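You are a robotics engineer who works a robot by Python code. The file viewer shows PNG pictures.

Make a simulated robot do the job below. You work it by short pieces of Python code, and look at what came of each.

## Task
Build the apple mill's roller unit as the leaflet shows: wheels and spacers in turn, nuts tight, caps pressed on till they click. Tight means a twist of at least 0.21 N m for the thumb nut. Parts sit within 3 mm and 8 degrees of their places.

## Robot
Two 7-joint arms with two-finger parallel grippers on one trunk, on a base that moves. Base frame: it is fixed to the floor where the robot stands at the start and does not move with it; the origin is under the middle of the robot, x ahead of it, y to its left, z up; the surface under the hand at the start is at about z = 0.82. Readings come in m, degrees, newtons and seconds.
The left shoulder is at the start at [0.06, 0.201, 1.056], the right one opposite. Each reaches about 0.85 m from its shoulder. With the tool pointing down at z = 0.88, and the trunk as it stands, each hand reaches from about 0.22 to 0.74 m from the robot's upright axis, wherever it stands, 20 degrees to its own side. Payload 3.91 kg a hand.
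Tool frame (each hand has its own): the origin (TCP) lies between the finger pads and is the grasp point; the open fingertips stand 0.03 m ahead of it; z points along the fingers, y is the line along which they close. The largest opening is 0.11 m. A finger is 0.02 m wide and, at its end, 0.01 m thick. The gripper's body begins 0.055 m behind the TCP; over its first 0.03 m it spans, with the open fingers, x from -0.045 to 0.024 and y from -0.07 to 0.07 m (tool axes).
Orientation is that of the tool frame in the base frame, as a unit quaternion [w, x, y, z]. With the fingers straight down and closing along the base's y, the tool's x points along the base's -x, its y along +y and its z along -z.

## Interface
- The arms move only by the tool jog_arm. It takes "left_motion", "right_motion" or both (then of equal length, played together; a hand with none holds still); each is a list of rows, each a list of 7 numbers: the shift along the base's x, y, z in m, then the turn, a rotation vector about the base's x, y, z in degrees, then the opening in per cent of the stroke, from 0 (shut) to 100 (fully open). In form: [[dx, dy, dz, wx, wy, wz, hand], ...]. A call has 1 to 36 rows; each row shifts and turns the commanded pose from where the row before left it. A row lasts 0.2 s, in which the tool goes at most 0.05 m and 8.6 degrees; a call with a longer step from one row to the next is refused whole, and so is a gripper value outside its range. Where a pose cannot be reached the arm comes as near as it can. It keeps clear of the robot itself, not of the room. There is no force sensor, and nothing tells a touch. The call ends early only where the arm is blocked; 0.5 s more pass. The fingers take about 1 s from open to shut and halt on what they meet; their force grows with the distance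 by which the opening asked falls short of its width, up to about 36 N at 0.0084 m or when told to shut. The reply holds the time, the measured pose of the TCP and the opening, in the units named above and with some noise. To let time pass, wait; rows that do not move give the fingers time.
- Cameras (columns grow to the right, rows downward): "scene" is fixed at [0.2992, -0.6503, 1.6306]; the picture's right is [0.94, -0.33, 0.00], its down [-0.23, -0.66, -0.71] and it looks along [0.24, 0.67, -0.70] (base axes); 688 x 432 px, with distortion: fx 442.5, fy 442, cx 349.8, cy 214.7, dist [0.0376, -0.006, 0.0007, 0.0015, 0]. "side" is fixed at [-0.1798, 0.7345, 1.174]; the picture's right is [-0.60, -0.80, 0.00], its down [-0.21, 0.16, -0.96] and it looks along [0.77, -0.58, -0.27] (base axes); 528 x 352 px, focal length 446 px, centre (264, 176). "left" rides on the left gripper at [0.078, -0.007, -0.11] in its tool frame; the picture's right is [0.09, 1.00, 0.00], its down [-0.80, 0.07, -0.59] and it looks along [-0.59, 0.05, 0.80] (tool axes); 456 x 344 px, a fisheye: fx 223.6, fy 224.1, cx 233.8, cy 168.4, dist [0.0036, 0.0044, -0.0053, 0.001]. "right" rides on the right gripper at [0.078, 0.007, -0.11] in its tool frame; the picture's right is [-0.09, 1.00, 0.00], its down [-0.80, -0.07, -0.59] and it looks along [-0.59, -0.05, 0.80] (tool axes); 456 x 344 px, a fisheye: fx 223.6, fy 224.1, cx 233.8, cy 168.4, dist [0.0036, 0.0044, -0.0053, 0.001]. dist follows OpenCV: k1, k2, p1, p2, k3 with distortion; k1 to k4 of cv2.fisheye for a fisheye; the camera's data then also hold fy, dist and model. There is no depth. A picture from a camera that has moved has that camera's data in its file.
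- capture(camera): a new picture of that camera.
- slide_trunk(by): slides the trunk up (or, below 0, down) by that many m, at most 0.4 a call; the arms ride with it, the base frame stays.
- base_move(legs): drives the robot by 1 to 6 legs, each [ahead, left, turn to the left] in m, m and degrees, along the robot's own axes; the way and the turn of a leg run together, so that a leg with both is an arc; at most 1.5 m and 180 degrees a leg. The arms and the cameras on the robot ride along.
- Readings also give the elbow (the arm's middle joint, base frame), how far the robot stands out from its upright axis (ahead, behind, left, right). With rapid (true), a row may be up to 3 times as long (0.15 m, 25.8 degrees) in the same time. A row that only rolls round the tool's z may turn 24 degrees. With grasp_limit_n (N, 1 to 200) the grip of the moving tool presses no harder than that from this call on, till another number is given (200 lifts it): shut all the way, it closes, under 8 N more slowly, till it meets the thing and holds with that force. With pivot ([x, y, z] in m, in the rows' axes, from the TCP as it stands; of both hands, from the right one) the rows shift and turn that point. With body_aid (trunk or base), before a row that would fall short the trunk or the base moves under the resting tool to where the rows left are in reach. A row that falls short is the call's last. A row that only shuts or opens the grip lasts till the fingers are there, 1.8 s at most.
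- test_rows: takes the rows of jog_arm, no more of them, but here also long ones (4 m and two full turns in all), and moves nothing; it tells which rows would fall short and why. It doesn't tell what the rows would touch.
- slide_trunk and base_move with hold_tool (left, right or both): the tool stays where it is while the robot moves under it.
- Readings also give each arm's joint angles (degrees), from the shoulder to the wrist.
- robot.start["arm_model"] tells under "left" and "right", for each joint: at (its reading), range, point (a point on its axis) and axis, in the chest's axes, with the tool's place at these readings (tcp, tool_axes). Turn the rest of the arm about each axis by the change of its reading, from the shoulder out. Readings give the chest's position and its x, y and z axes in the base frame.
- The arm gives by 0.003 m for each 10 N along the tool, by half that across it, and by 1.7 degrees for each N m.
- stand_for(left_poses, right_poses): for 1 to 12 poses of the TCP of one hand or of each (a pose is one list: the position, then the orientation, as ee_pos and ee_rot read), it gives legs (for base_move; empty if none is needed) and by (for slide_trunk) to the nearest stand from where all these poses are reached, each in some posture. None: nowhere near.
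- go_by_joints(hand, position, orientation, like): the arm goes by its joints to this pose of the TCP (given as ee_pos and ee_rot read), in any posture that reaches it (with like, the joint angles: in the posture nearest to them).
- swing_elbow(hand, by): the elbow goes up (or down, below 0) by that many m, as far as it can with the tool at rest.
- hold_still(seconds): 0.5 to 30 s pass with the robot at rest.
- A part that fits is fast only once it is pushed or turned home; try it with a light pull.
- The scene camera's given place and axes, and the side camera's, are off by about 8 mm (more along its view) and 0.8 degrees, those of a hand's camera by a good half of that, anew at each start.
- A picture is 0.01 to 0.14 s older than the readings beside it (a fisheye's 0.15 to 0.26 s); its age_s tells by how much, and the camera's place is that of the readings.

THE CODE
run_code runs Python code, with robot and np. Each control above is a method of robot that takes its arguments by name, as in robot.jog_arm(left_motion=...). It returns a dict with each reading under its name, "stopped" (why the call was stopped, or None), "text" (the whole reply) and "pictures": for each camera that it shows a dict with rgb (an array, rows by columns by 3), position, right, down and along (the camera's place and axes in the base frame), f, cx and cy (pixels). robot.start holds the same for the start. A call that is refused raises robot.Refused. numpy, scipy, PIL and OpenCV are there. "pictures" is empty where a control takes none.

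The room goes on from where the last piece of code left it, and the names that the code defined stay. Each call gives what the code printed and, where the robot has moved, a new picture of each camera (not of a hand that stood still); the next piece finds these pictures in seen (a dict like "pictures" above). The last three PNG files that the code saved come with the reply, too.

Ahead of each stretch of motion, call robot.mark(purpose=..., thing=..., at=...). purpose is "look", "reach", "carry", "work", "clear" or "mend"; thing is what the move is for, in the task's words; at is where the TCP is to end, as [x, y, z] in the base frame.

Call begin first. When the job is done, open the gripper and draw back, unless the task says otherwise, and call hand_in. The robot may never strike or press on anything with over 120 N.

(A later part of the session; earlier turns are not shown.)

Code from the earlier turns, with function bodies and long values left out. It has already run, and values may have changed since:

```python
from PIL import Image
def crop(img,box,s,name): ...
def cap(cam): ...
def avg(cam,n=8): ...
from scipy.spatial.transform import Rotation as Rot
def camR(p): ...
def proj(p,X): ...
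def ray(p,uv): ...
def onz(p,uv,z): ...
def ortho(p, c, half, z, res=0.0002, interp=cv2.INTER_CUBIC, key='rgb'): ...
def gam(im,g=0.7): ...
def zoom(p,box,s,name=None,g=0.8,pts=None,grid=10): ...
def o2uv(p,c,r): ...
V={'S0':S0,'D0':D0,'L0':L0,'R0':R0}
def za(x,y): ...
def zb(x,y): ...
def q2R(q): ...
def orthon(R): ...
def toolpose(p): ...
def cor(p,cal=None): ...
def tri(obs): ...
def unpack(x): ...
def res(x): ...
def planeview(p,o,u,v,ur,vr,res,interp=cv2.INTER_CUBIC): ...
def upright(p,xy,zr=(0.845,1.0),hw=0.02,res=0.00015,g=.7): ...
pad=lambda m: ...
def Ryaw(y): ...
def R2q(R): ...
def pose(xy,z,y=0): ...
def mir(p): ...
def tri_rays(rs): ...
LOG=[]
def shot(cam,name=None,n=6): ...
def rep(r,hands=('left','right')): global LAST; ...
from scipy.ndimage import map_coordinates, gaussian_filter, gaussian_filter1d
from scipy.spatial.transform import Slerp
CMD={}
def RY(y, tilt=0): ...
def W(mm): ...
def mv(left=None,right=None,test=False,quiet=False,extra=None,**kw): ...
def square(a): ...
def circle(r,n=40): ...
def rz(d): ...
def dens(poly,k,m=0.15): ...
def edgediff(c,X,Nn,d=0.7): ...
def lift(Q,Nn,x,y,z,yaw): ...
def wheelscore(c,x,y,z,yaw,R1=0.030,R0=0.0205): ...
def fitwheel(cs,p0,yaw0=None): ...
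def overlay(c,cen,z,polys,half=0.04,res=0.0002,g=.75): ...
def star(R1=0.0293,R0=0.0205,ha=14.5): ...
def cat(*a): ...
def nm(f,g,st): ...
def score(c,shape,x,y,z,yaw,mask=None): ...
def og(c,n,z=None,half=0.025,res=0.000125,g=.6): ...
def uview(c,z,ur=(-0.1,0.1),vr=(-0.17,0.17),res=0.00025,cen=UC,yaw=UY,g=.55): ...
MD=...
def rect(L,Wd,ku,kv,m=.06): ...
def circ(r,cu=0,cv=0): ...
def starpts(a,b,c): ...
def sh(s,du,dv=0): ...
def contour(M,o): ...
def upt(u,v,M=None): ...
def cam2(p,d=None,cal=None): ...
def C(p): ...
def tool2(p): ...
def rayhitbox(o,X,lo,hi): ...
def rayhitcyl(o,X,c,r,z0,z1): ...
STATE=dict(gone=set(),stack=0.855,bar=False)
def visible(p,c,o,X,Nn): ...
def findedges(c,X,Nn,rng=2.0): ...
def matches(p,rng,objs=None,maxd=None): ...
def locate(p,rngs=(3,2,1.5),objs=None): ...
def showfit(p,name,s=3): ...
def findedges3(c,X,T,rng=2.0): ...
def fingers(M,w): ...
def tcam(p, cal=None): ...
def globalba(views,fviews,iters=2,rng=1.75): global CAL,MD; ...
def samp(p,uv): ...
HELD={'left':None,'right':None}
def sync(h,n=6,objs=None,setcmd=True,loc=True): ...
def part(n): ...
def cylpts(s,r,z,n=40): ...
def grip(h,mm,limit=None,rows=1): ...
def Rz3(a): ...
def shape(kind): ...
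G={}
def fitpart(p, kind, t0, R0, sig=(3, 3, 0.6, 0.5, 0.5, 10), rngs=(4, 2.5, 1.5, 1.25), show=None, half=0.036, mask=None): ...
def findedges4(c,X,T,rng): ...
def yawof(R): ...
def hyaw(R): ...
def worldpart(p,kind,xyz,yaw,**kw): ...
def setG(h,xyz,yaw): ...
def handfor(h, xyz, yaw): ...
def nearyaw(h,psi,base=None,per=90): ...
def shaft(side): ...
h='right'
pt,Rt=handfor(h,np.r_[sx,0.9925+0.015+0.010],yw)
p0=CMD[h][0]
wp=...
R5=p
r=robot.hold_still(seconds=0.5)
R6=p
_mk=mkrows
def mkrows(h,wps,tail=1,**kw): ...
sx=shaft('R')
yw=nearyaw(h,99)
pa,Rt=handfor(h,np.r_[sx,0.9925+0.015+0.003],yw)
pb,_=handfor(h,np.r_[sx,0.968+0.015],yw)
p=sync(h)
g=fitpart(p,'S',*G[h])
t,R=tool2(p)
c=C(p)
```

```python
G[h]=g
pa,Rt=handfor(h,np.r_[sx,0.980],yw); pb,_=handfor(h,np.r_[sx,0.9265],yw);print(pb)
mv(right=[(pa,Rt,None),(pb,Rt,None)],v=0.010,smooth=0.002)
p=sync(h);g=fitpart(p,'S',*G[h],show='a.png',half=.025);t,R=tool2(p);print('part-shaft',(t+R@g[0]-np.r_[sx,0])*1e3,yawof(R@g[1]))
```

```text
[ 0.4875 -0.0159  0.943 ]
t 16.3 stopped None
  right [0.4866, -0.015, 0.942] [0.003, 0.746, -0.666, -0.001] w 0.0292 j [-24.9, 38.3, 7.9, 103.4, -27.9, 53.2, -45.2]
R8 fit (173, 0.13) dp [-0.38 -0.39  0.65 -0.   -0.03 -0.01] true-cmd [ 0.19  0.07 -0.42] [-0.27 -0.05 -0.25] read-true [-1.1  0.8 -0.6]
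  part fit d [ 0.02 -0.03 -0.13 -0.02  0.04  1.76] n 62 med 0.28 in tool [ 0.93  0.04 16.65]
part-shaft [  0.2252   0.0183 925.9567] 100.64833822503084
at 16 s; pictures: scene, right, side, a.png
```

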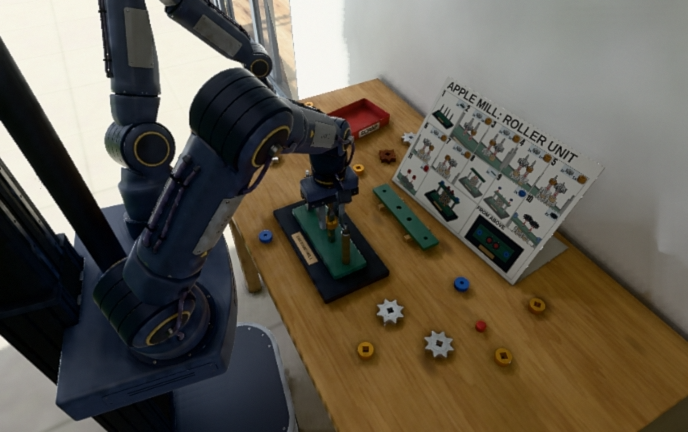

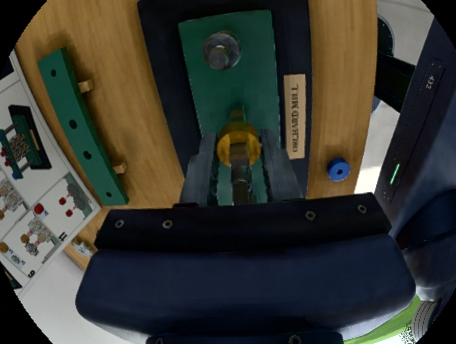

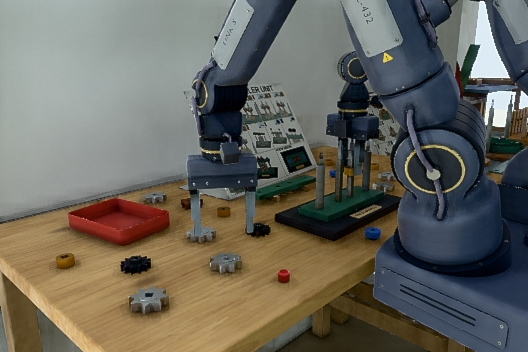

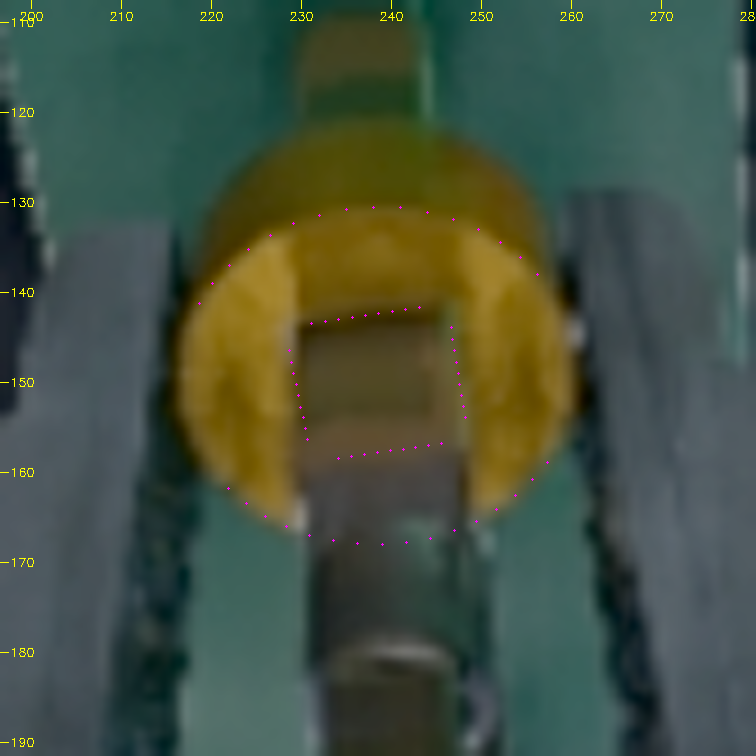

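```python
def above(n,psi,z=0.878): return (np.r_[part(n),z],RY(psi))
def leave(h,open_mm,target,Rt,nxt_mm,zc=1.04,side=None,vias=(),test=False):
    p0,R0=CMD[h][:2]; target=np.array(target); d=target[:2]-p0[:2]; L=np.linalg.norm(d); d/=L
    sl=Slerp([0,1],Rot.from_matrix([R0,Rt])); Ri=lambda f:sl(f).as_matrix()
    wp=[(np.r_[p0[:2],zc-0.012],R0,W(open_mm)),(np.r_[p0[:2]+d*0.03,zc+0.008],Ri(.1),None)]
    wp+=list(vias) or [(np.r_[p0[:2]+d*min(0.16,L-0.04),zc],Ri(.55),W(nxt_mm))]
    wp+=[(target+np.r_[-d*0.008,0.05],Rt,W(nxt_mm)),(target,Rt,W(nxt_mm))]
    return mv(**{h:wp},test=test)
tg,Rt=above('Sp4',73)
robot.mark(purpose='clear',thing='spacer on the right shaft',at=[0.4875,-0.016,1.04])
grip(h,42);HELD[h]=None;STATE['stack']=0.87
robot.mark(purpose='reach',thing='next spacer',at=list(tg))
leave(h,42,tg,Rt,48)
p=sync(h);PRE={h:p}
pl=sync('left');showfit(pl,'a.png')
D=shot('side');zoom(D,(290,125,400,230),9,'b.png')
```

```text
t 17.2 stopped None
  right [0.4868, -0.0153, 0.9418] [-0.001, 0.747, -0.665, -0.002] w 0.0422 j [-24.6, 38.1, 8.0, 103.7, -27.8, 52.7, -45.4]
t 21.0 stopped None
  right [0.4693, -0.2776, 0.8759] [0.0, -0.599, 0.801, 0.003] w 0.0474 j [5.4, 26.5, -7.0, 117.4, -28.6, 35.7, -61.8]
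R9 fit (153, 0.14) dp [-1.28 -1.11  1.26 -0.11  0.06 -0.18] true-cmd [-1.23  1.95 -0.88] [0.22 0.17 0.45] read-true [ 0.3  1.9 -1.2]
L3 fit (174, 0.13) dp [ 0.   -1.17 -0.06  0.03 -0.07 -0.03] true-cmd [ 0.07 -0.55  0.22] [ 0.08 -0.01  0.01] read-true [-1.6 -0.  -0.1]
at 21 s; pictures: scene, right, side, a.png, b.png
```

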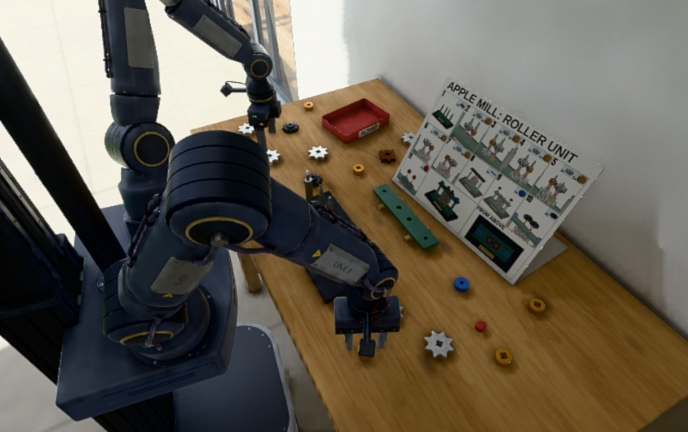

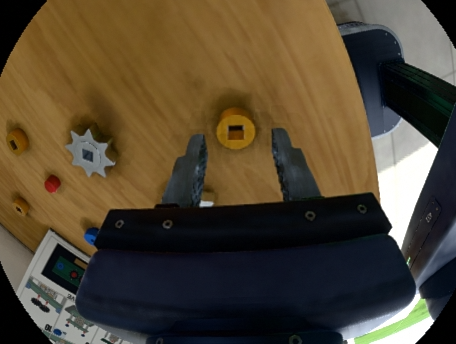

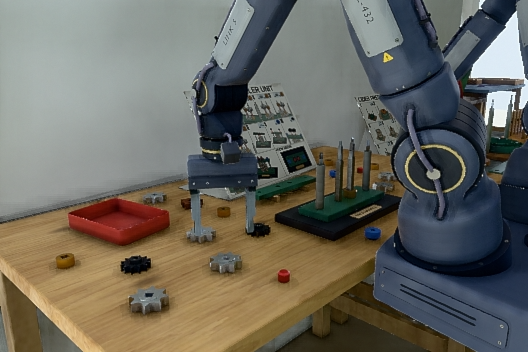

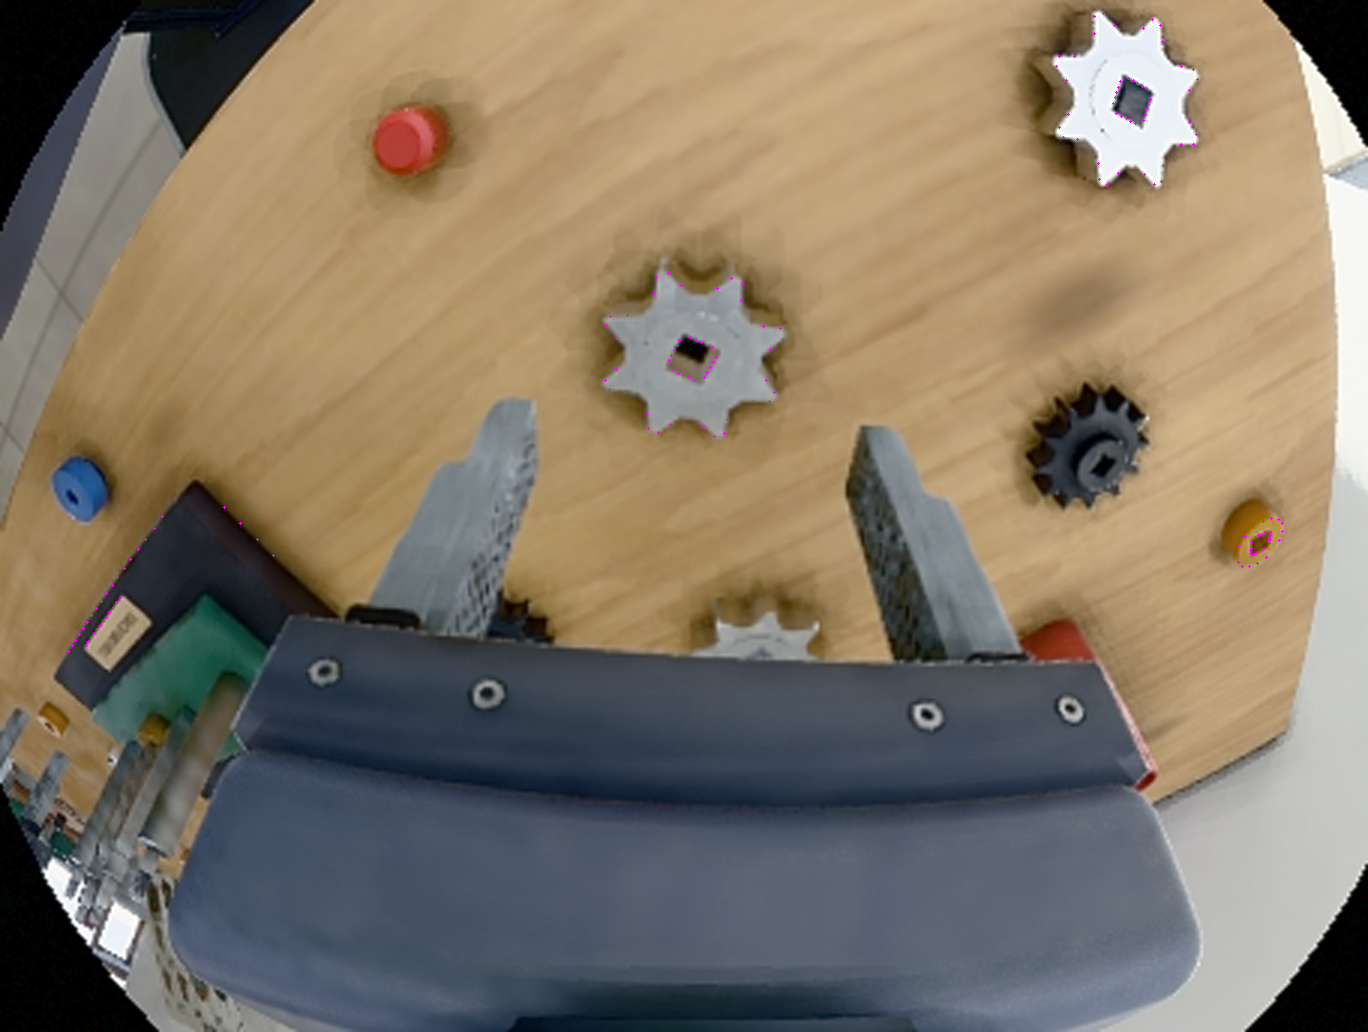

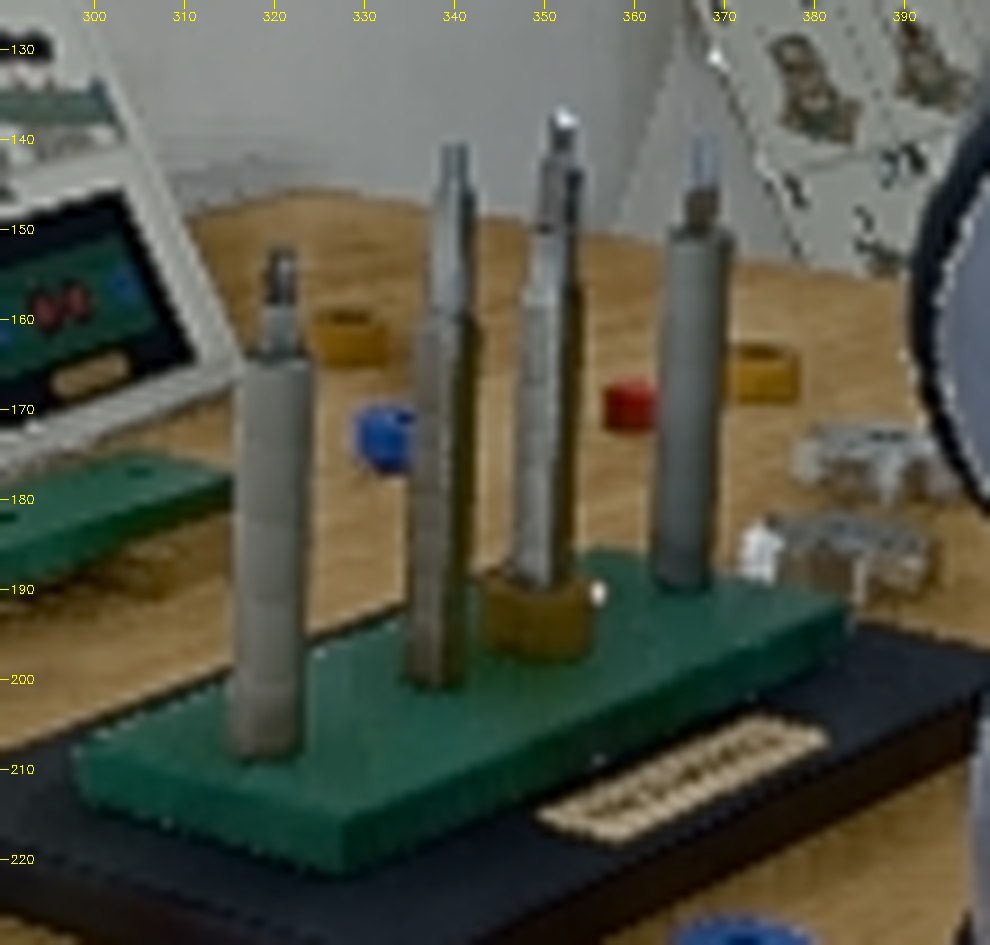

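```python
h='left'
def measure(h,n,p=None,show=None):
    p=p or PRE[h]; kind='W' if n[0]=='W' else 'S'
    pp,py=worldpart(p,kind,np.r_[part(n),0.8346],MD[n+'a'],sig=(3,3,.3,.05,.05,15),show=show,half=.036 if kind=='W' else .025); print(n,pp,py); return pp,py
def take(h,n,pp,py,psi,open_mm,lim=15,z=0.8525,tilt=0,show='a.png'):
    kind='W' if n[0]=='W' else 'S'
    robot.mark(purpose='reach',thing='wheel' if kind=='W' else 'spacer',at=[float(pp[0]),float(pp[1]),z])
    p0=CMD[h][0]; mid=np.r_[pp[:2],z+0.016]
    mv(**{h:([(mid,RY(psi),W(open_mm))] if p0[2]>z+0.02 else [])+[(np.r_[pp[:2],z],RY(psi),W(open_mm))]},v=0.022,smooth=0.008,quiet=True)
    grip(h,0,lim); STATE['gone'].add(n); r_=.034 if kind=='W' else .019; HELD[h]=((-r_,-r_,.014),(r_,r_,.036))
    setG(h,pp,py); G[h]=(G[h][0]*[1,0,1],G[h][1])
    p=sync(h,setcmd=False,loc=False); G[h]=fitpart(p,kind,*G[h],show=show,half=r_+.004); KIND[h]=kind
    print('  in-hand yaw',(yawof(CMD[h][1]@G[h][1])-hyaw(CMD[h][1])))
KIND={}
PRE['left']=pl
pp,py=measure('left','W2')
take('left','W2',pp,py,py-67.5,70)
```

```text
part fit d [-0.01  0.09 -0.09  0.    0.    0.09] n 100 med 0.25 in tool [ 0.46 -1.36 79.24]
W2 [0.4229 0.3624 0.8345] 39.903925614191046
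t 25.0 stopped None
  left [0.4224, 0.3586, 0.854] [-0.001, 0.238, 0.971, -0.001] w 0.0536 j [26.4, 23.4, -1.3, 120.7, -34.8, 31.1, -25.8]
L4 fit None dp [0. 0. 0. 0. 0. 0.] true-cmd [-0.69 -3.94  2.01] [-0.25  0.17 -0.04] read-true [ 0.2  0.2 -0.5]
  part fit d [-1.24 -0.65 -0.35  0.02  0.17  1.7 ] n 61 med 0.26 in tool [-0.12 -1.39 18.33]
  in-hand yaw 69.20484691878549
at 25 s; pictures: scene, left, side, a.png
```

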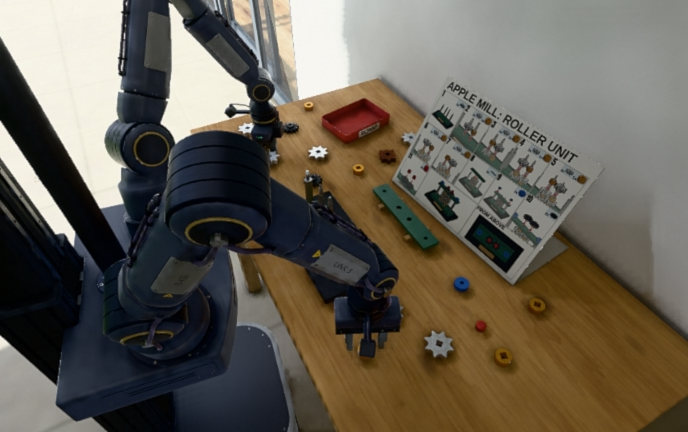

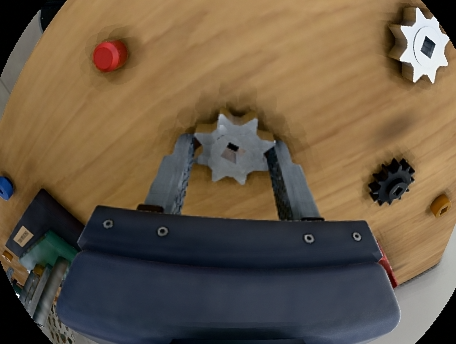

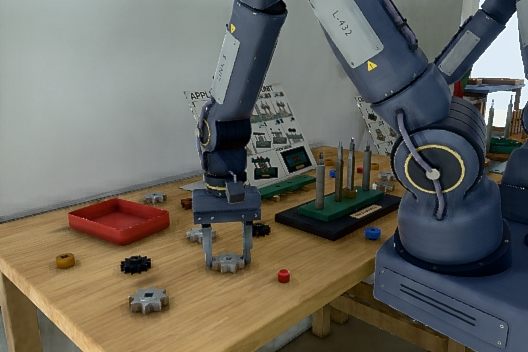

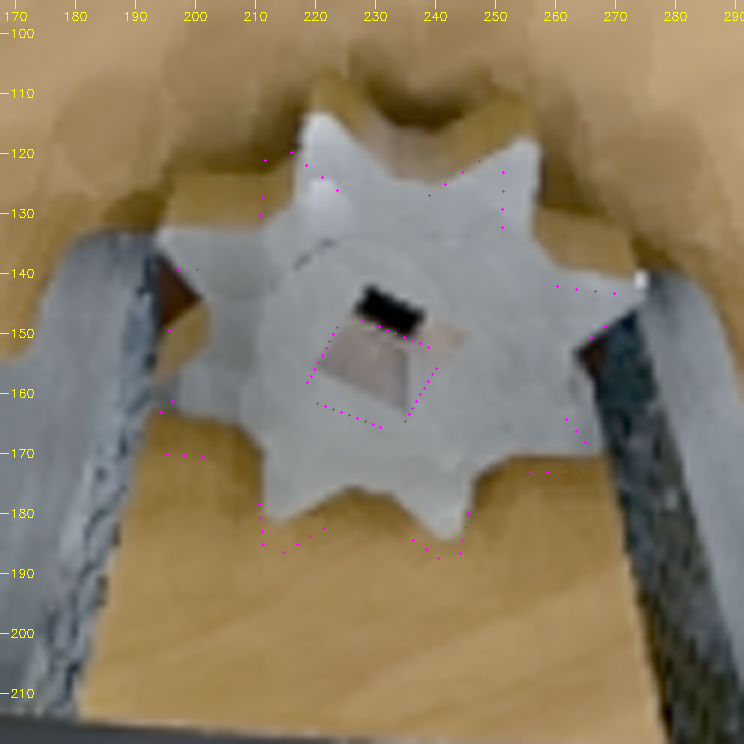

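```python
_fit=fitpart
def coarse(p,kind,t0,R0,rx=5,ry=5,ra=8,da=2.):
    C(p);c=tcam(p);X,T=shape(kind);best=[]
    if 'gx' not in p:
        f=gaussian_filter(p['f32'],(0.9,0.9,0)); p['gy'],p['gx']=np.gradient(f,axis=(0,1))
    for a in (np.arange(-ra,ra+.1,da) if ra else [0]):
        R=R0@Rz3(a); D=np.array([[i,j,0] for i in np.arange(-rx,rx+.1,.7) for j in np.arange(-ry,ry+.1,.7)])/1e3@R0.T
        Xt=t0+X@R.T; u0=proj(c,Xt); tt=proj(c,Xt+1e-4*T@R.T)-u0; tt/=np.linalg.norm(tt,axis=1,keepdims=True)
        u=proj(c,Xt[None]+D[:,None]); s=0
        for k in range(3):
            gx=map_coordinates(p['gx'][...,k],[u[...,1],u[...,0]],order=1);gy=map_coordinates(p['gy'][...,k],[u[...,1],u[...,0]],order=1); s=s+(gx*tt[:,1]-gy*tt[:,0])**2
        s=(s**.25).mean(1); i=np.argmax(s); best.append((s[i],t0+D[i],R))
    b=max(best,key=lambda x:x[0]); return b[1],b[2]
def fitpart(p,kind,t0,R0,co=(5,5,8),**kw):
    if co: t1,R1_=coarse(p,kind,t0,R0,*co); print('  coarse',(R0.T@(t1-t0)*1e3).round(1),round(yawof(R0.T@R1_),1)); kw.setdefault('rngs',(2,1.5,1.25))
    else: t1,R1_=t0,R0
    return _fit(p,kind,t1,R1_,**kw)
p=V['L4'];locate(p);print(p['dp'],p['fit'],(tool2(p)[0]-CMD[h][0])*1e3)
t,R=tool2(p);G[h]=fitpart(p,'W',R.T@(pp-t),R.T@Rz3(py),show='a.png')
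print(t+R@G[h][0],yawof(R@G[h][1]))
# forward kinematics from the joint readings
AM=robot.start['arm_model']
def fk(h,q,chest=None):
    m=AM[h];T=np.eye(4)
    for a0,a,pt,ax in zip(m['at'],q,m['point'],m['axis']):
        ax=np.array(ax)/np.linalg.norm(ax);R=Rot.from_rotvec(np.radians(a-a0)*ax).as_matrix();S=np.eye(4);S[:3,:3]=R;S[:3,3]=pt-R@pt;T=T@S
    return T[:3,:3]@m['tcp']+T[:3,3],T[:3,:3]@np.array(m['tool_axes']).T
for l in LOG: print(l['clock'],l['chest position'],l['robot x, y, heading'],l['left_joint angles'],l['left_ee_pos'],fk('left',l['left_joint angles'])[0]+l['chest position'])
```

```text
[ 0.0583 -0.3539  0.3279 -0.0077 -0.093   0.0228] (67, 0.12) [-0.6312 -4.29    2.3391]
  coarse [-3.6 -0.8  0. ] -2.0
  part fit d [-0.2   0.14 -0.23  0.03  0.22 -0.74] n 89 med 0.15 in tool [ 2.29  0.43 20.56]
[0.4204 0.3594 0.8343] 37.16381068738855
2.6 [0.0812, 0.0006, 1.0561] [0.0791, -0.0009, 0.2] [27.1, -19.5, 9.2, 101.8, -15.9, 91.0, -19.4] [0.3338, 0.3674, 1.1716] [0.334  0.3658 1.1739]
6.1 [0.0822, 0.0012, 1.056] [0.0791, -0.0009, 0.2] [27.0, 14.2, 2.5, 118.7, -28.7, 42.2, -32.0] [0.4245, 0.3639, 0.9135] [0.424  0.3644 0.9152]
7.7 [0.0824, 0.0013, 1.056] [0.0791, -0.0009, 0.2] [27.0, 14.2, 2.5, 118.8, -28.7, 42.2, -31.9] [0.4245, 0.3638, 0.9136] [0.4236 0.3641 0.9149]
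8.7 [0.0825, 0.0013, 1.056] [0.0791, -0.0009, 0.2] [27.0, 14.2, 2.5, 118.8, -28.7, 42.2, -31.9] [0.4245, 0.3639, 0.9135] [0.4237 0.3641 0.9149]
10.1 [0.0824, 0.0013, 1.056] [0.0791, -0.0009, 0.2] [27.0, 14.2, 2.5, 118.8, -28.7, 42.2, -31.9] [0.4245, 0.3638, 0.9135] [0.4236 0.3641 0.9149]
12.5 [0.082, 0.0009, 1.056] [0.0791, -0.0009, 0.2] [27.0, 14.3, 2.5, 118.7, -28.6, 42.2, -32.0] [0.4246, 0.3636, 0.9136] [0.4237 0.3636 0.9147]
13.0 [0.082, 0.0009, 1.056] [0.0791, -0.0009, 0.2] [27.0, 14.3, 2.5, 118.7, -28.7, 42.2, -31.9] [0.4245, 0.3636, 0.9136] [0.4237 0.3638 0.9147]
14.3 [0.082, 0.0009, 1.056] [0.0791, -0.0009, 0.2] [27.0, 14.3, 2.5, 118.7, -28.7, 42.2, -32.0] [0.4244, 0.3636, 0.9136] [0.4237 0.3638 0.9147]
16.3 [0.082, 0.001, 1.056] [0.0791, -0.0009, 0.2] [27.0, 14.3, 2.5, 118.7, -28.7, 42.2, -32.0] [0.4244, 0.3638, 0.9136] [0.4237 0.3639 0.9147]
17.2 [0.0821, 0.001, 1.056] [0.0791, -0.0009, 0.2] [27.0, 14.3, 2.5, 118.7, -28.7, 42.2, -32.0] [0.4245, 0.3637, 0.9135] [0.4238 0.3639 0.9147]
21.0 [0.0816, -0.0004, 1.0559] [0.0791, -0.0009, 0.2] [27.0, 14.3, 2.5, 118.7, -28.7, 42.2, -31.9] [0.4225, 0.3634, 0.9137] [0.4233 0.3625 0.9146]
25.0 [0.0817, -0.0004, 1.0558] [0.0791, -0.0009, 0.2] [26.4, 23.4, -1.3, 120.7, -34.8, 31.1, -25.8] [0.4224, 0.3586, 0.854] [0.4224 0.3576 0.8553]
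at 25 s; pictures: a.png
```

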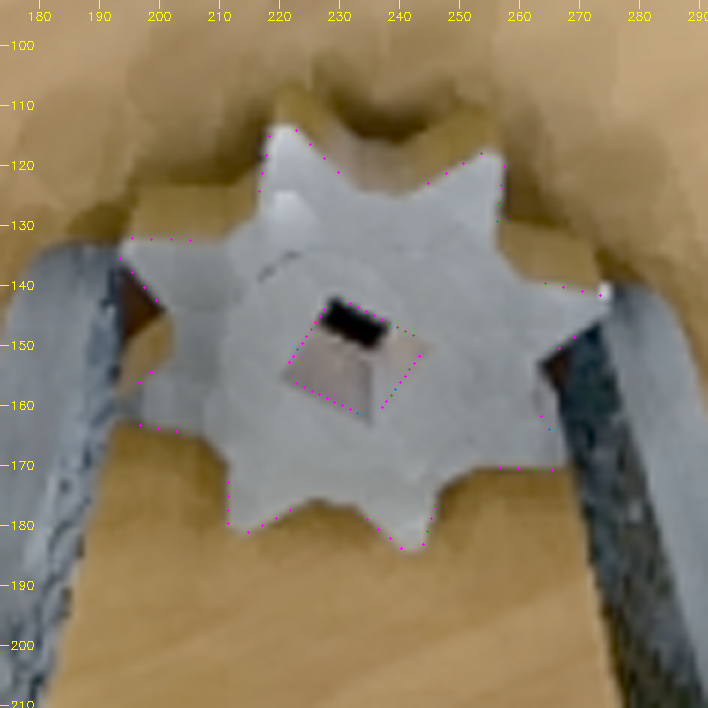

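```python
CMD[h][0],CMD[h][1]=tool2(p)
TIP=0.9925;TH=0.015
def carry(h,side,psi,vias=None,test=False,zc=1.056,clear=0.009):
    yw=nearyaw(h,psi); sx=shaft(side); pt,Rt=handfor(h,np.r_[sx,TIP+TH+clear],yw)
    p0,R0=CMD[h][:2]; d=pt[:2]-p0[:2]; L=np.linalg.norm(d); d/=L
    sl=Slerp([0,1],Rot.from_matrix([R0,Rt])); Ri=lambda f:sl(f).as_matrix()
    zc=pt[2]+0.016
    wp=[(p0+[0,0,0.035],R0,None)]+(vias or [(np.r_[pt[:2]-d*min(0.17,L-0.03),zc-0.012],Ri(.6),None),(np.r_[pt[:2]-d*0.11,zc],Ri(.8),None)])+[(np.r_[pt[:2]-d*0.012,zc-0.004],Rt,None),(pt,Rt,None)]
    TGT[h]=(sx,yw); print('psi',hyaw(Rt))
    if test: return mv(**{h:wp},test=True)
    robot.mark(purpose='carry',thing=('wheel' if KIND[h]=='W' else 'spacer')+' onto the '+('left' if side=='L' else 'right')+' shaft',at=[float(pt[0]),float(pt[1]),0.944])
    mv(**{h:wp}); return check(h)
TGT={}
def check(h,refit=True,show='a.png',**kw):
    p=sync(h); sx,yw=TGT[h]
    if refit: G[h]=fitpart(p,KIND[h],*G[h],co=None,rngs=(2.5,1.5,1.25),sig=(2,2,.4,.4,.4,5),show=show,half=.038 if KIND[h]=='W' else .025,**kw)
    t,R=CMD[h][:2]; e=(t+R@G[h][0]-np.r_[sx,0])*1e3; print('  part-shaft',e.round(2),'yaw err',round((yawof(R@G[h][1])-yw+180)%360-180,2),'tilt',(R@G[h][1])[:2,2].round(3)); return p,e
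def lower(h,ztop,v=0.011,first=0.006):
    sx,yw=TGT[h]; z0=(CMD[h][0]+CMD[h][1]@G[h][0])[2]
    pa,Rt=handfor(h,np.r_[sx,z0-first],yw); pb,_=handfor(h,np.r_[sx,ztop],yw)
    return mv(**{h:[(pa,Rt,None),(pb,Rt,None)]},v=v,smooth=0.002)
p,e=carry('left','L',-70);showfit(p,'b.png')
```

```text
psi -55.63981685245953
t 28.0 stopped None
  left [0.478, 0.0302, 1.0364] [0.002, 0.463, 0.886, 0.001] w 0.0536 j [-13.8, 29.2, 26.7, 99.3, -30.3, 70.3, -2.0]
L5 fit (188, 0.13) dp [-0.28 -0.32  0.48  0.14 -0.17 -0.11] true-cmd [-1.43  3.04 -0.63] [ 0.25 -0.45  0.24] read-true [-1.7  0.5 -0. ]
  part fit d [ 0.05 -0.08  0.    0.16  0.05 -0.01] n 93 med 0.25 in tool [ 2.2   0.45 20.55]
  part-shaft [  -1.21    3.05 1015.88] yaw err 0.23 tilt [-0.007 -0.007]
at 28 s; pictures: scene, left, side, a.png, b.png
```

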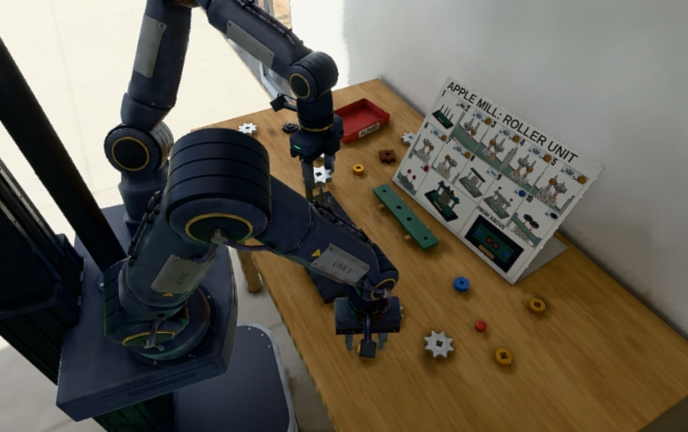

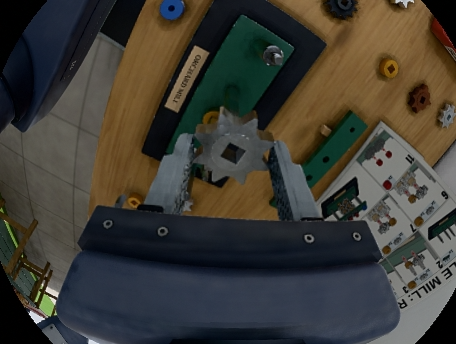

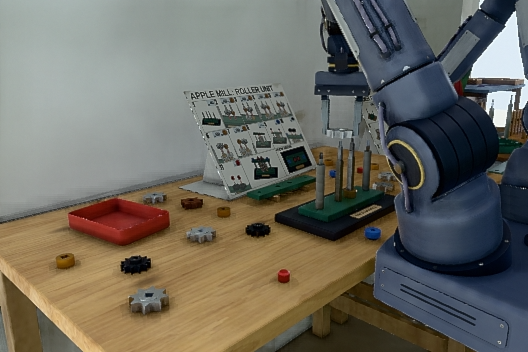

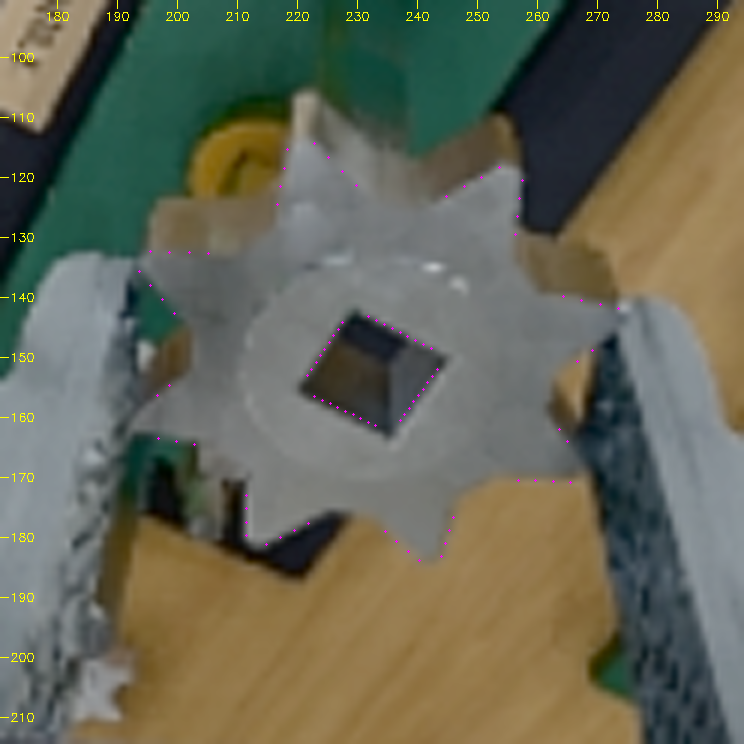

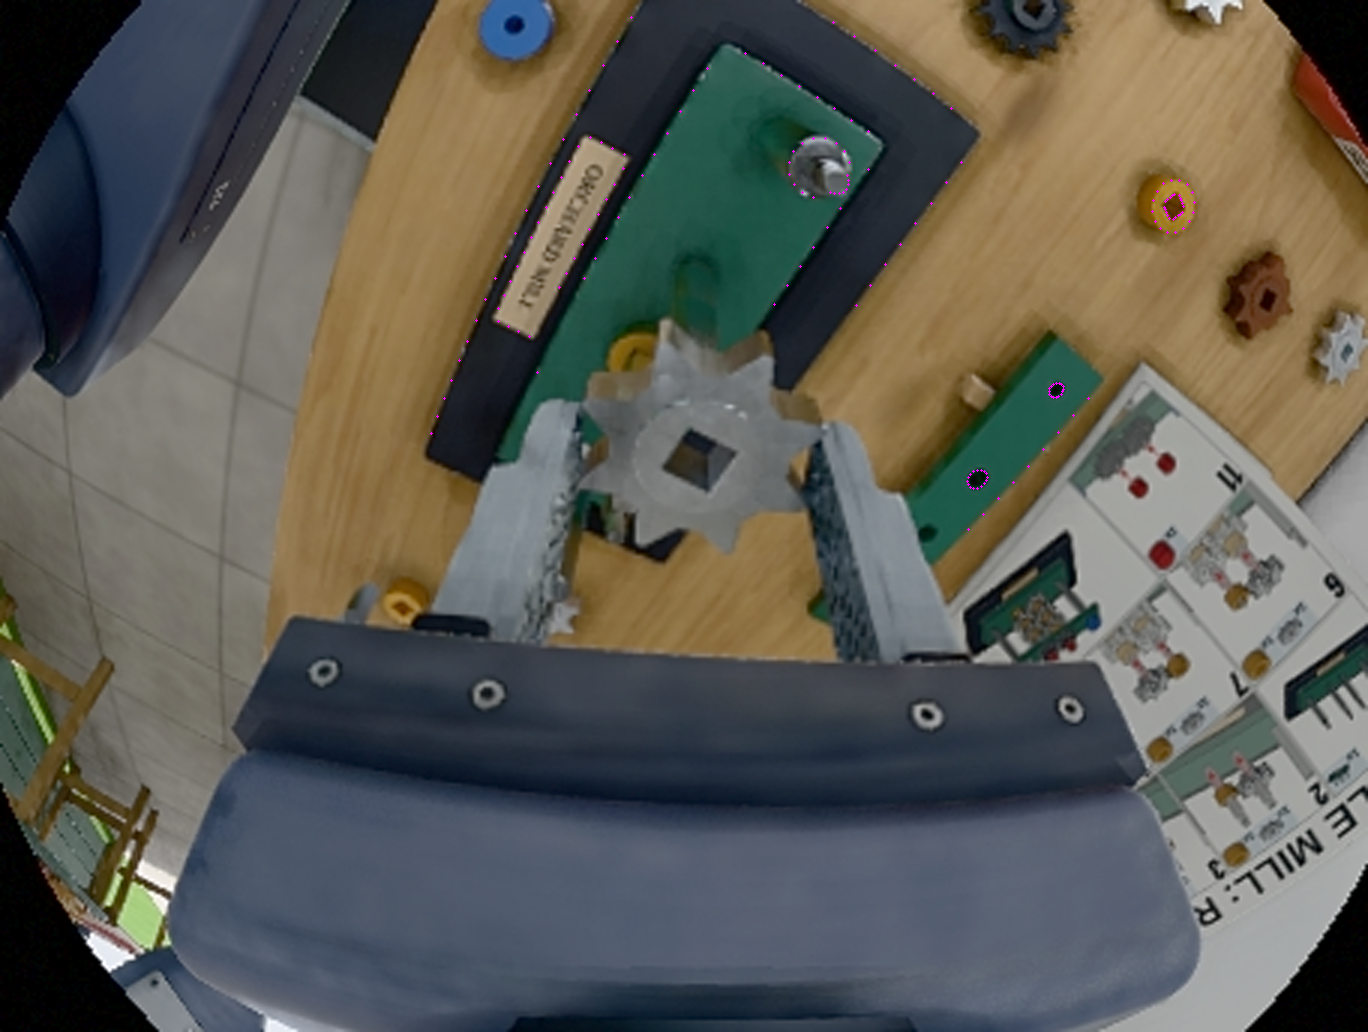

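```python
lower('left',0.9845+TH,first=0.005)
p,e=check('left')
```

```text
t 29.2 stopped None
  left [0.4814, 0.0255, 1.0198] [0.001, 0.468, 0.884, -0.003] w 0.0536 j [-13.8, 31.2, 26.1, 100.1, -31.1, 67.7, -1.7]
L6 fit (193, 0.14) dp [ 0.91  1.73  0.99  0.26 -0.11 -0.08] true-cmd [ 1.02 -1.62  0.88] [ 0.07 -0.   -0.22] read-true [-0.6  0.3 -1.1]
  part fit d [-0.03  0.01  0.01  0.09  0.01  0.01] n 93 med 0.23 in tool [ 2.22  0.42 20.54]
  part-shaft [   0.99   -1.59 1000.39] yaw err -0.21 tilt [ 0.    -0.003]
at 29 s; pictures: scene, left, side, a.png
```

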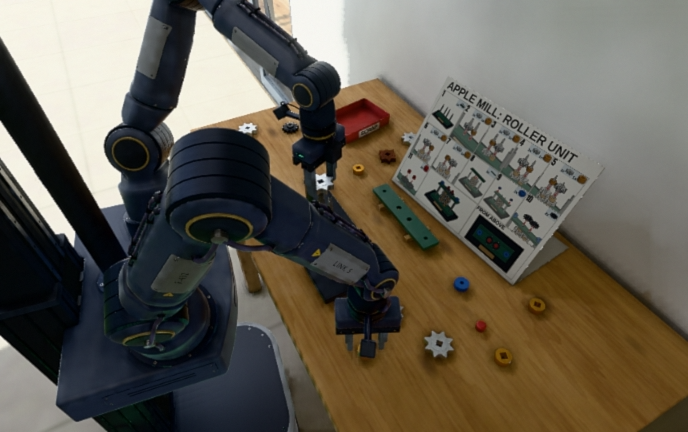

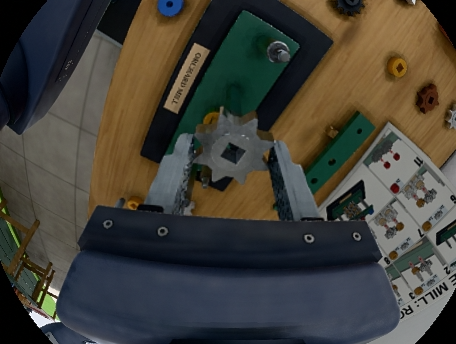

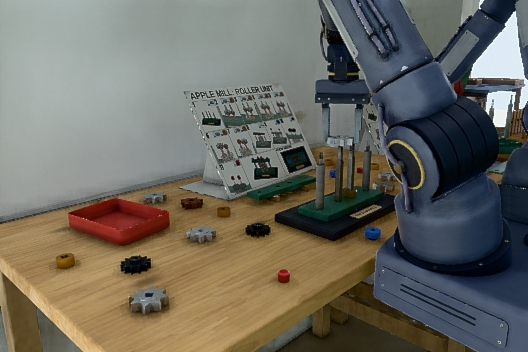

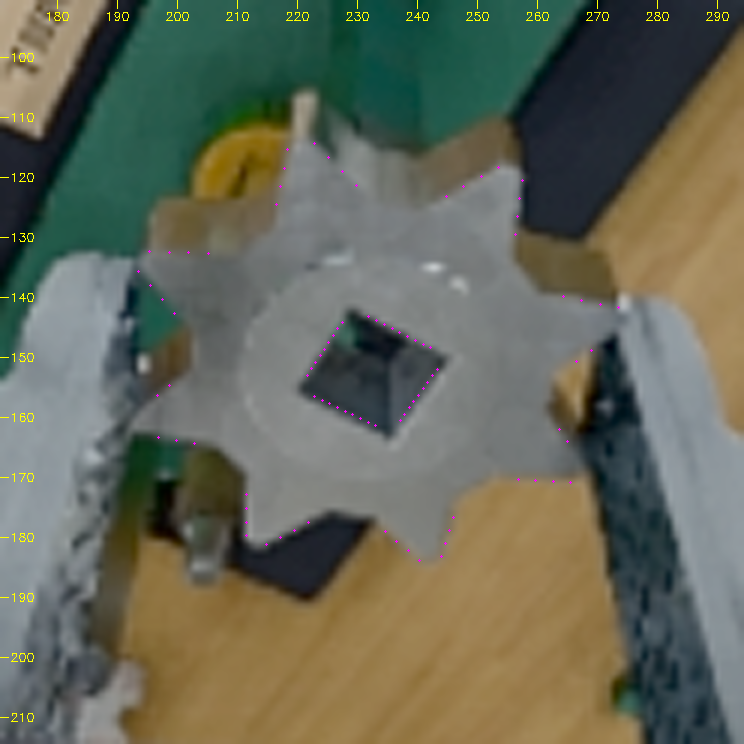

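```python
lower('left',0.968+TH,first=0.004)
p,e=check('left')
c=C(p);zoom(p,(185,105,285,205),9,'a.png',g=.6,pts=np.vstack([proj(c,cylpts(shaft(s_),0.002,0.9922,10)) for s_ in 'LR']))
```

```text
t 30.4 stopped None
  left [0.4814, 0.0267, 1.0037] [0.001, 0.465, 0.885, -0.003] w 0.0536 j [-13.4, 32.2, 25.2, 101.6, -32.1, 65.2, -0.9]
L7 fit (196, 0.14) dp [-0.12  0.61  0.24  0.11 -0.03 -0.08] true-cmd [1.25 1.26 0.99] [0.14 0.09 0.22] read-true [-0.9 -1.4 -0.9]
  part fit d [ 0.    0.05 -0.02 -0.01 -0.01 -0.05] n 88 med 0.14 in tool [ 2.27  0.44 20.56]
  part-shaft [  1.21   1.36 983.98] yaw err 0.17 tilt [ 0.001 -0.002]
at 30 s; pictures: scene, left, side, a.png
```

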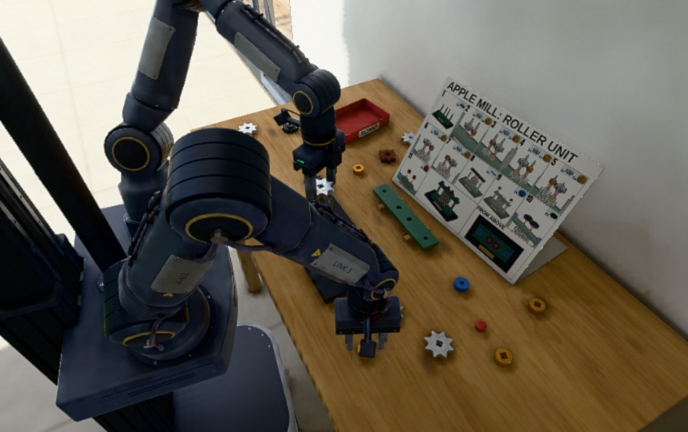

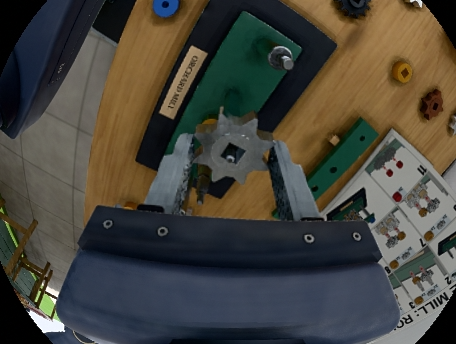

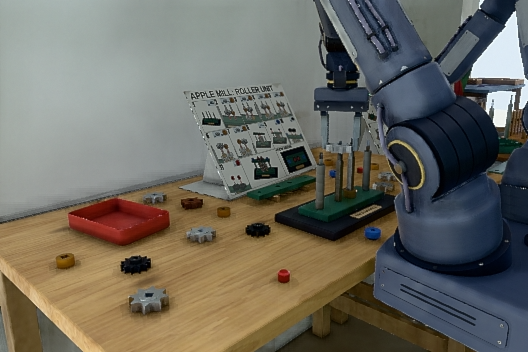

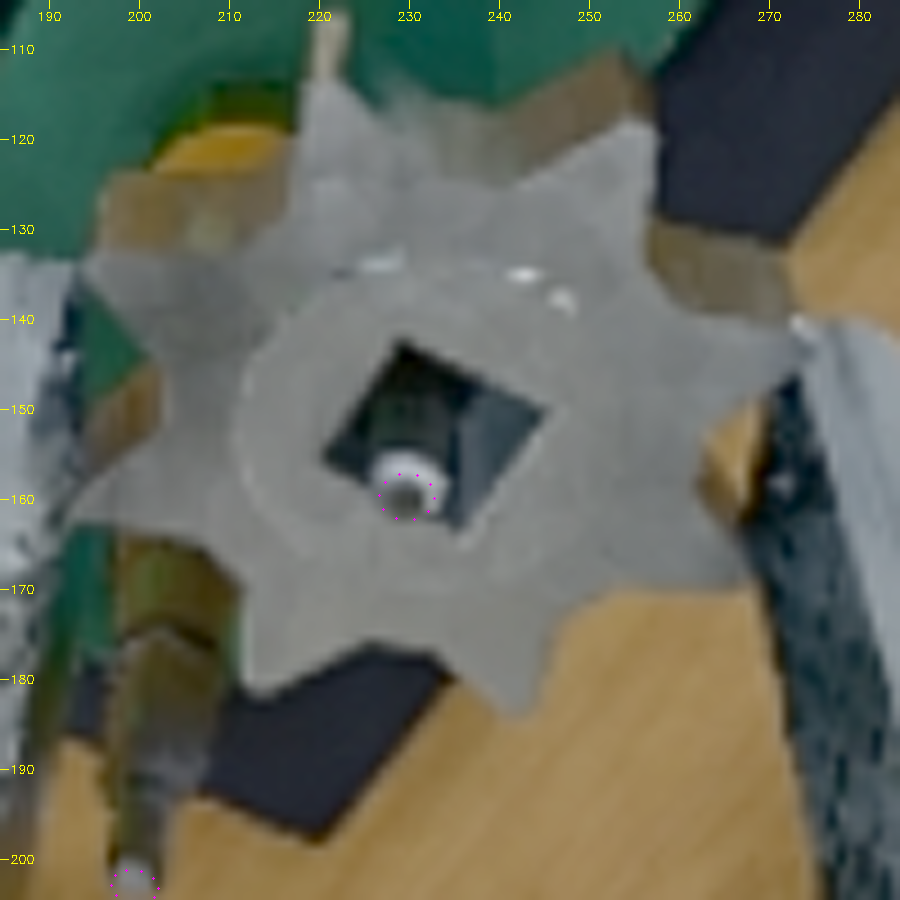

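```python
ZMIN=0.9435
def lower(h,ztop,v=0.011,first=0.004,gain=1.,slow_to=None):
    sx,yw=TGT[h]; cur=CMD[h][0]+CMD[h][1]@G[h][0]; xy=cur[:2]+gain*(sx-cur[:2])
    pa,Rt=handfor(h,np.r_[xy,cur[2]-first],yw); pb,_=handfor(h,np.r_[xy,ztop],yw); pb[2]=max(pb[2],ZMIN)
    return mv(**{h:[(pa,Rt,None),(pb,Rt,None)]},v=v,smooth=0.002)
lower('left',0.87,v=0.009,first=0.002,gain=0.65)
p=sync('left');g=fitpart(p,'W',*G['left'],co=None,show='a.png');t,R=tool2(p);print((t+R@g[0]-np.r_[shaft('L'),0])*1e3)
```

```text
t 32.7 stopped None
  left [0.4807, 0.0249, 0.9413] [0.003, 0.464, 0.886, -0.003] w 0.0536 j [-13.6, 37.8, 21.6, 106.2, -37.0, 55.4, 2.9]
L8 fit (176, 0.15) dp [ 0.98  0.43  0.73  0.08 -0.22 -0.06] true-cmd [-0.64 -0.99 -0.15] [ 0.08 -0.09  0.16] read-true [-0.1 -1.3 -2.1]
  part fit d [-0.01 -0.07 -0.29  0.16 -0.    0.05] n 76 med 0.15 in tool [ 2.21  0.41 20.85]
[ -0.1896  -0.558  922.4834]
at 33 s; pictures: scene, left, side, a.png
```

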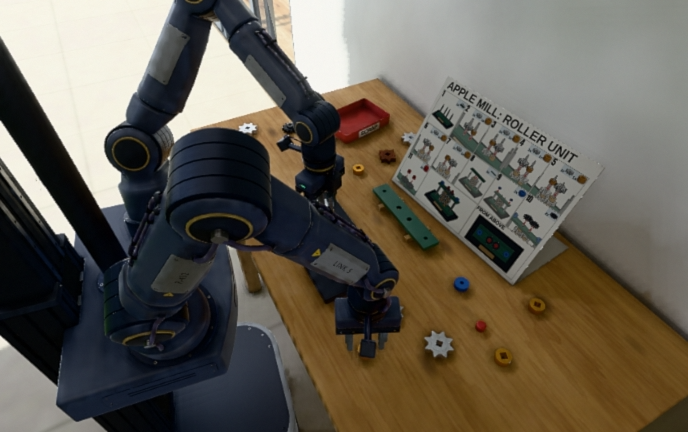

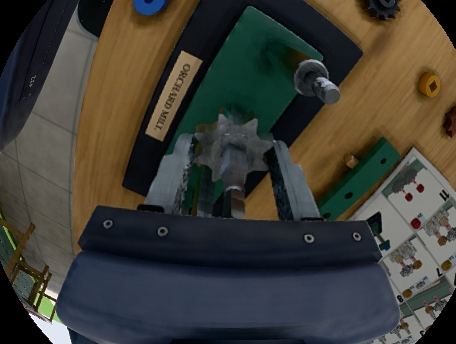

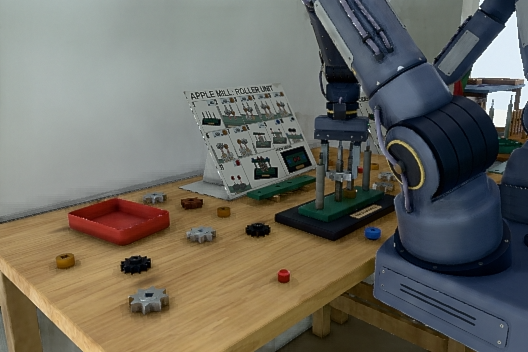

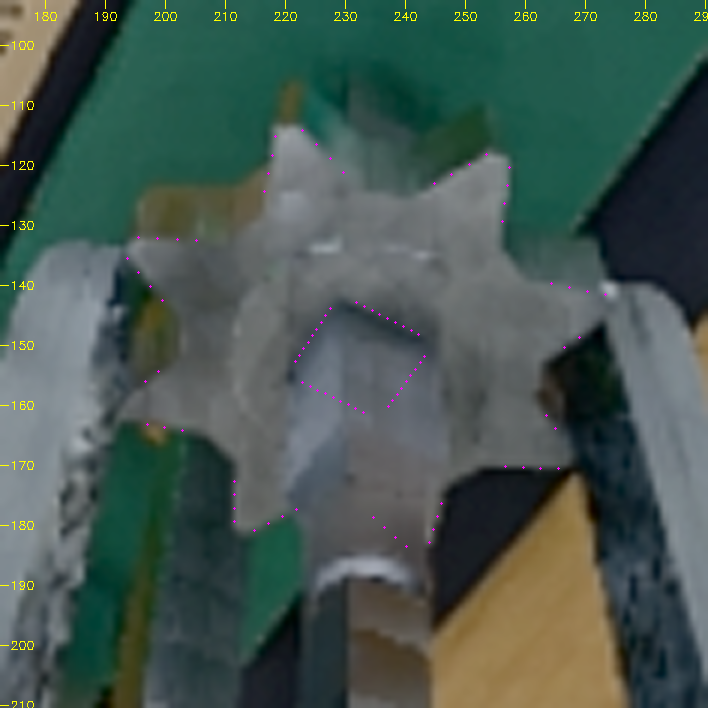

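```python
def sideview(name='b.png'):
    D=shot('side',n=8);V['Dlast']=D;D['cam']='side';c=C(D)
    im=np.hstack([upright(c,upt(0,0),zr=(0.84,1.01),hw=0.085,res=0.0002)]);Image.fromarray(im).save(name)
def drop(h,open_mm,nxt,psi,nxt_mm,thing,**kw):
    p0=CMD[h][0]; robot.mark(purpose='clear',thing=('wheel' if KIND[h]=='W' else 'spacer')+' on its shaft',at=[float(p0[0]),float(p0[1]),1.04])
    grip(h,open_mm);HELD[h]=None
    tg,Rt=above(nxt,psi) if isinstance(nxt,str) else nxt
    robot.mark(purpose='reach',thing=thing,at=[float(a) for a in tg])
    leave(h,open_mm,tg,Rt,nxt_mm,**kw); PRE[h]=sync(h); sideview()
drop('left',66,'W3',MD['W3a']-67.5,74,'next wheel')
```

```text
t 33.9 stopped None
  left [0.4797, 0.0249, 0.9425] [0.002, 0.464, 0.886, -0.004] w 0.0658 j [-13.6, 37.9, 21.7, 106.2, -36.9, 55.5, 2.9]
t 37.5 stopped None
  left [0.5587, 0.3363, 0.8763] [-0.003, 0.436, 0.9, -0.004] w 0.0739 j [24.5, 36.2, 12.2, 95.0, -35.2, 50.1, -43.6]
L9 fit (69, 0.15) dp [ 0.42 -0.53  0.56  0.07 -0.05 -0.06] true-cmd [-0.01  1.75 -0.79] [-0.35  0.44 -0.13] read-true [ 0.5  0.1 -0.9]
at 38 s; pictures: scene, left, side, b.png
```

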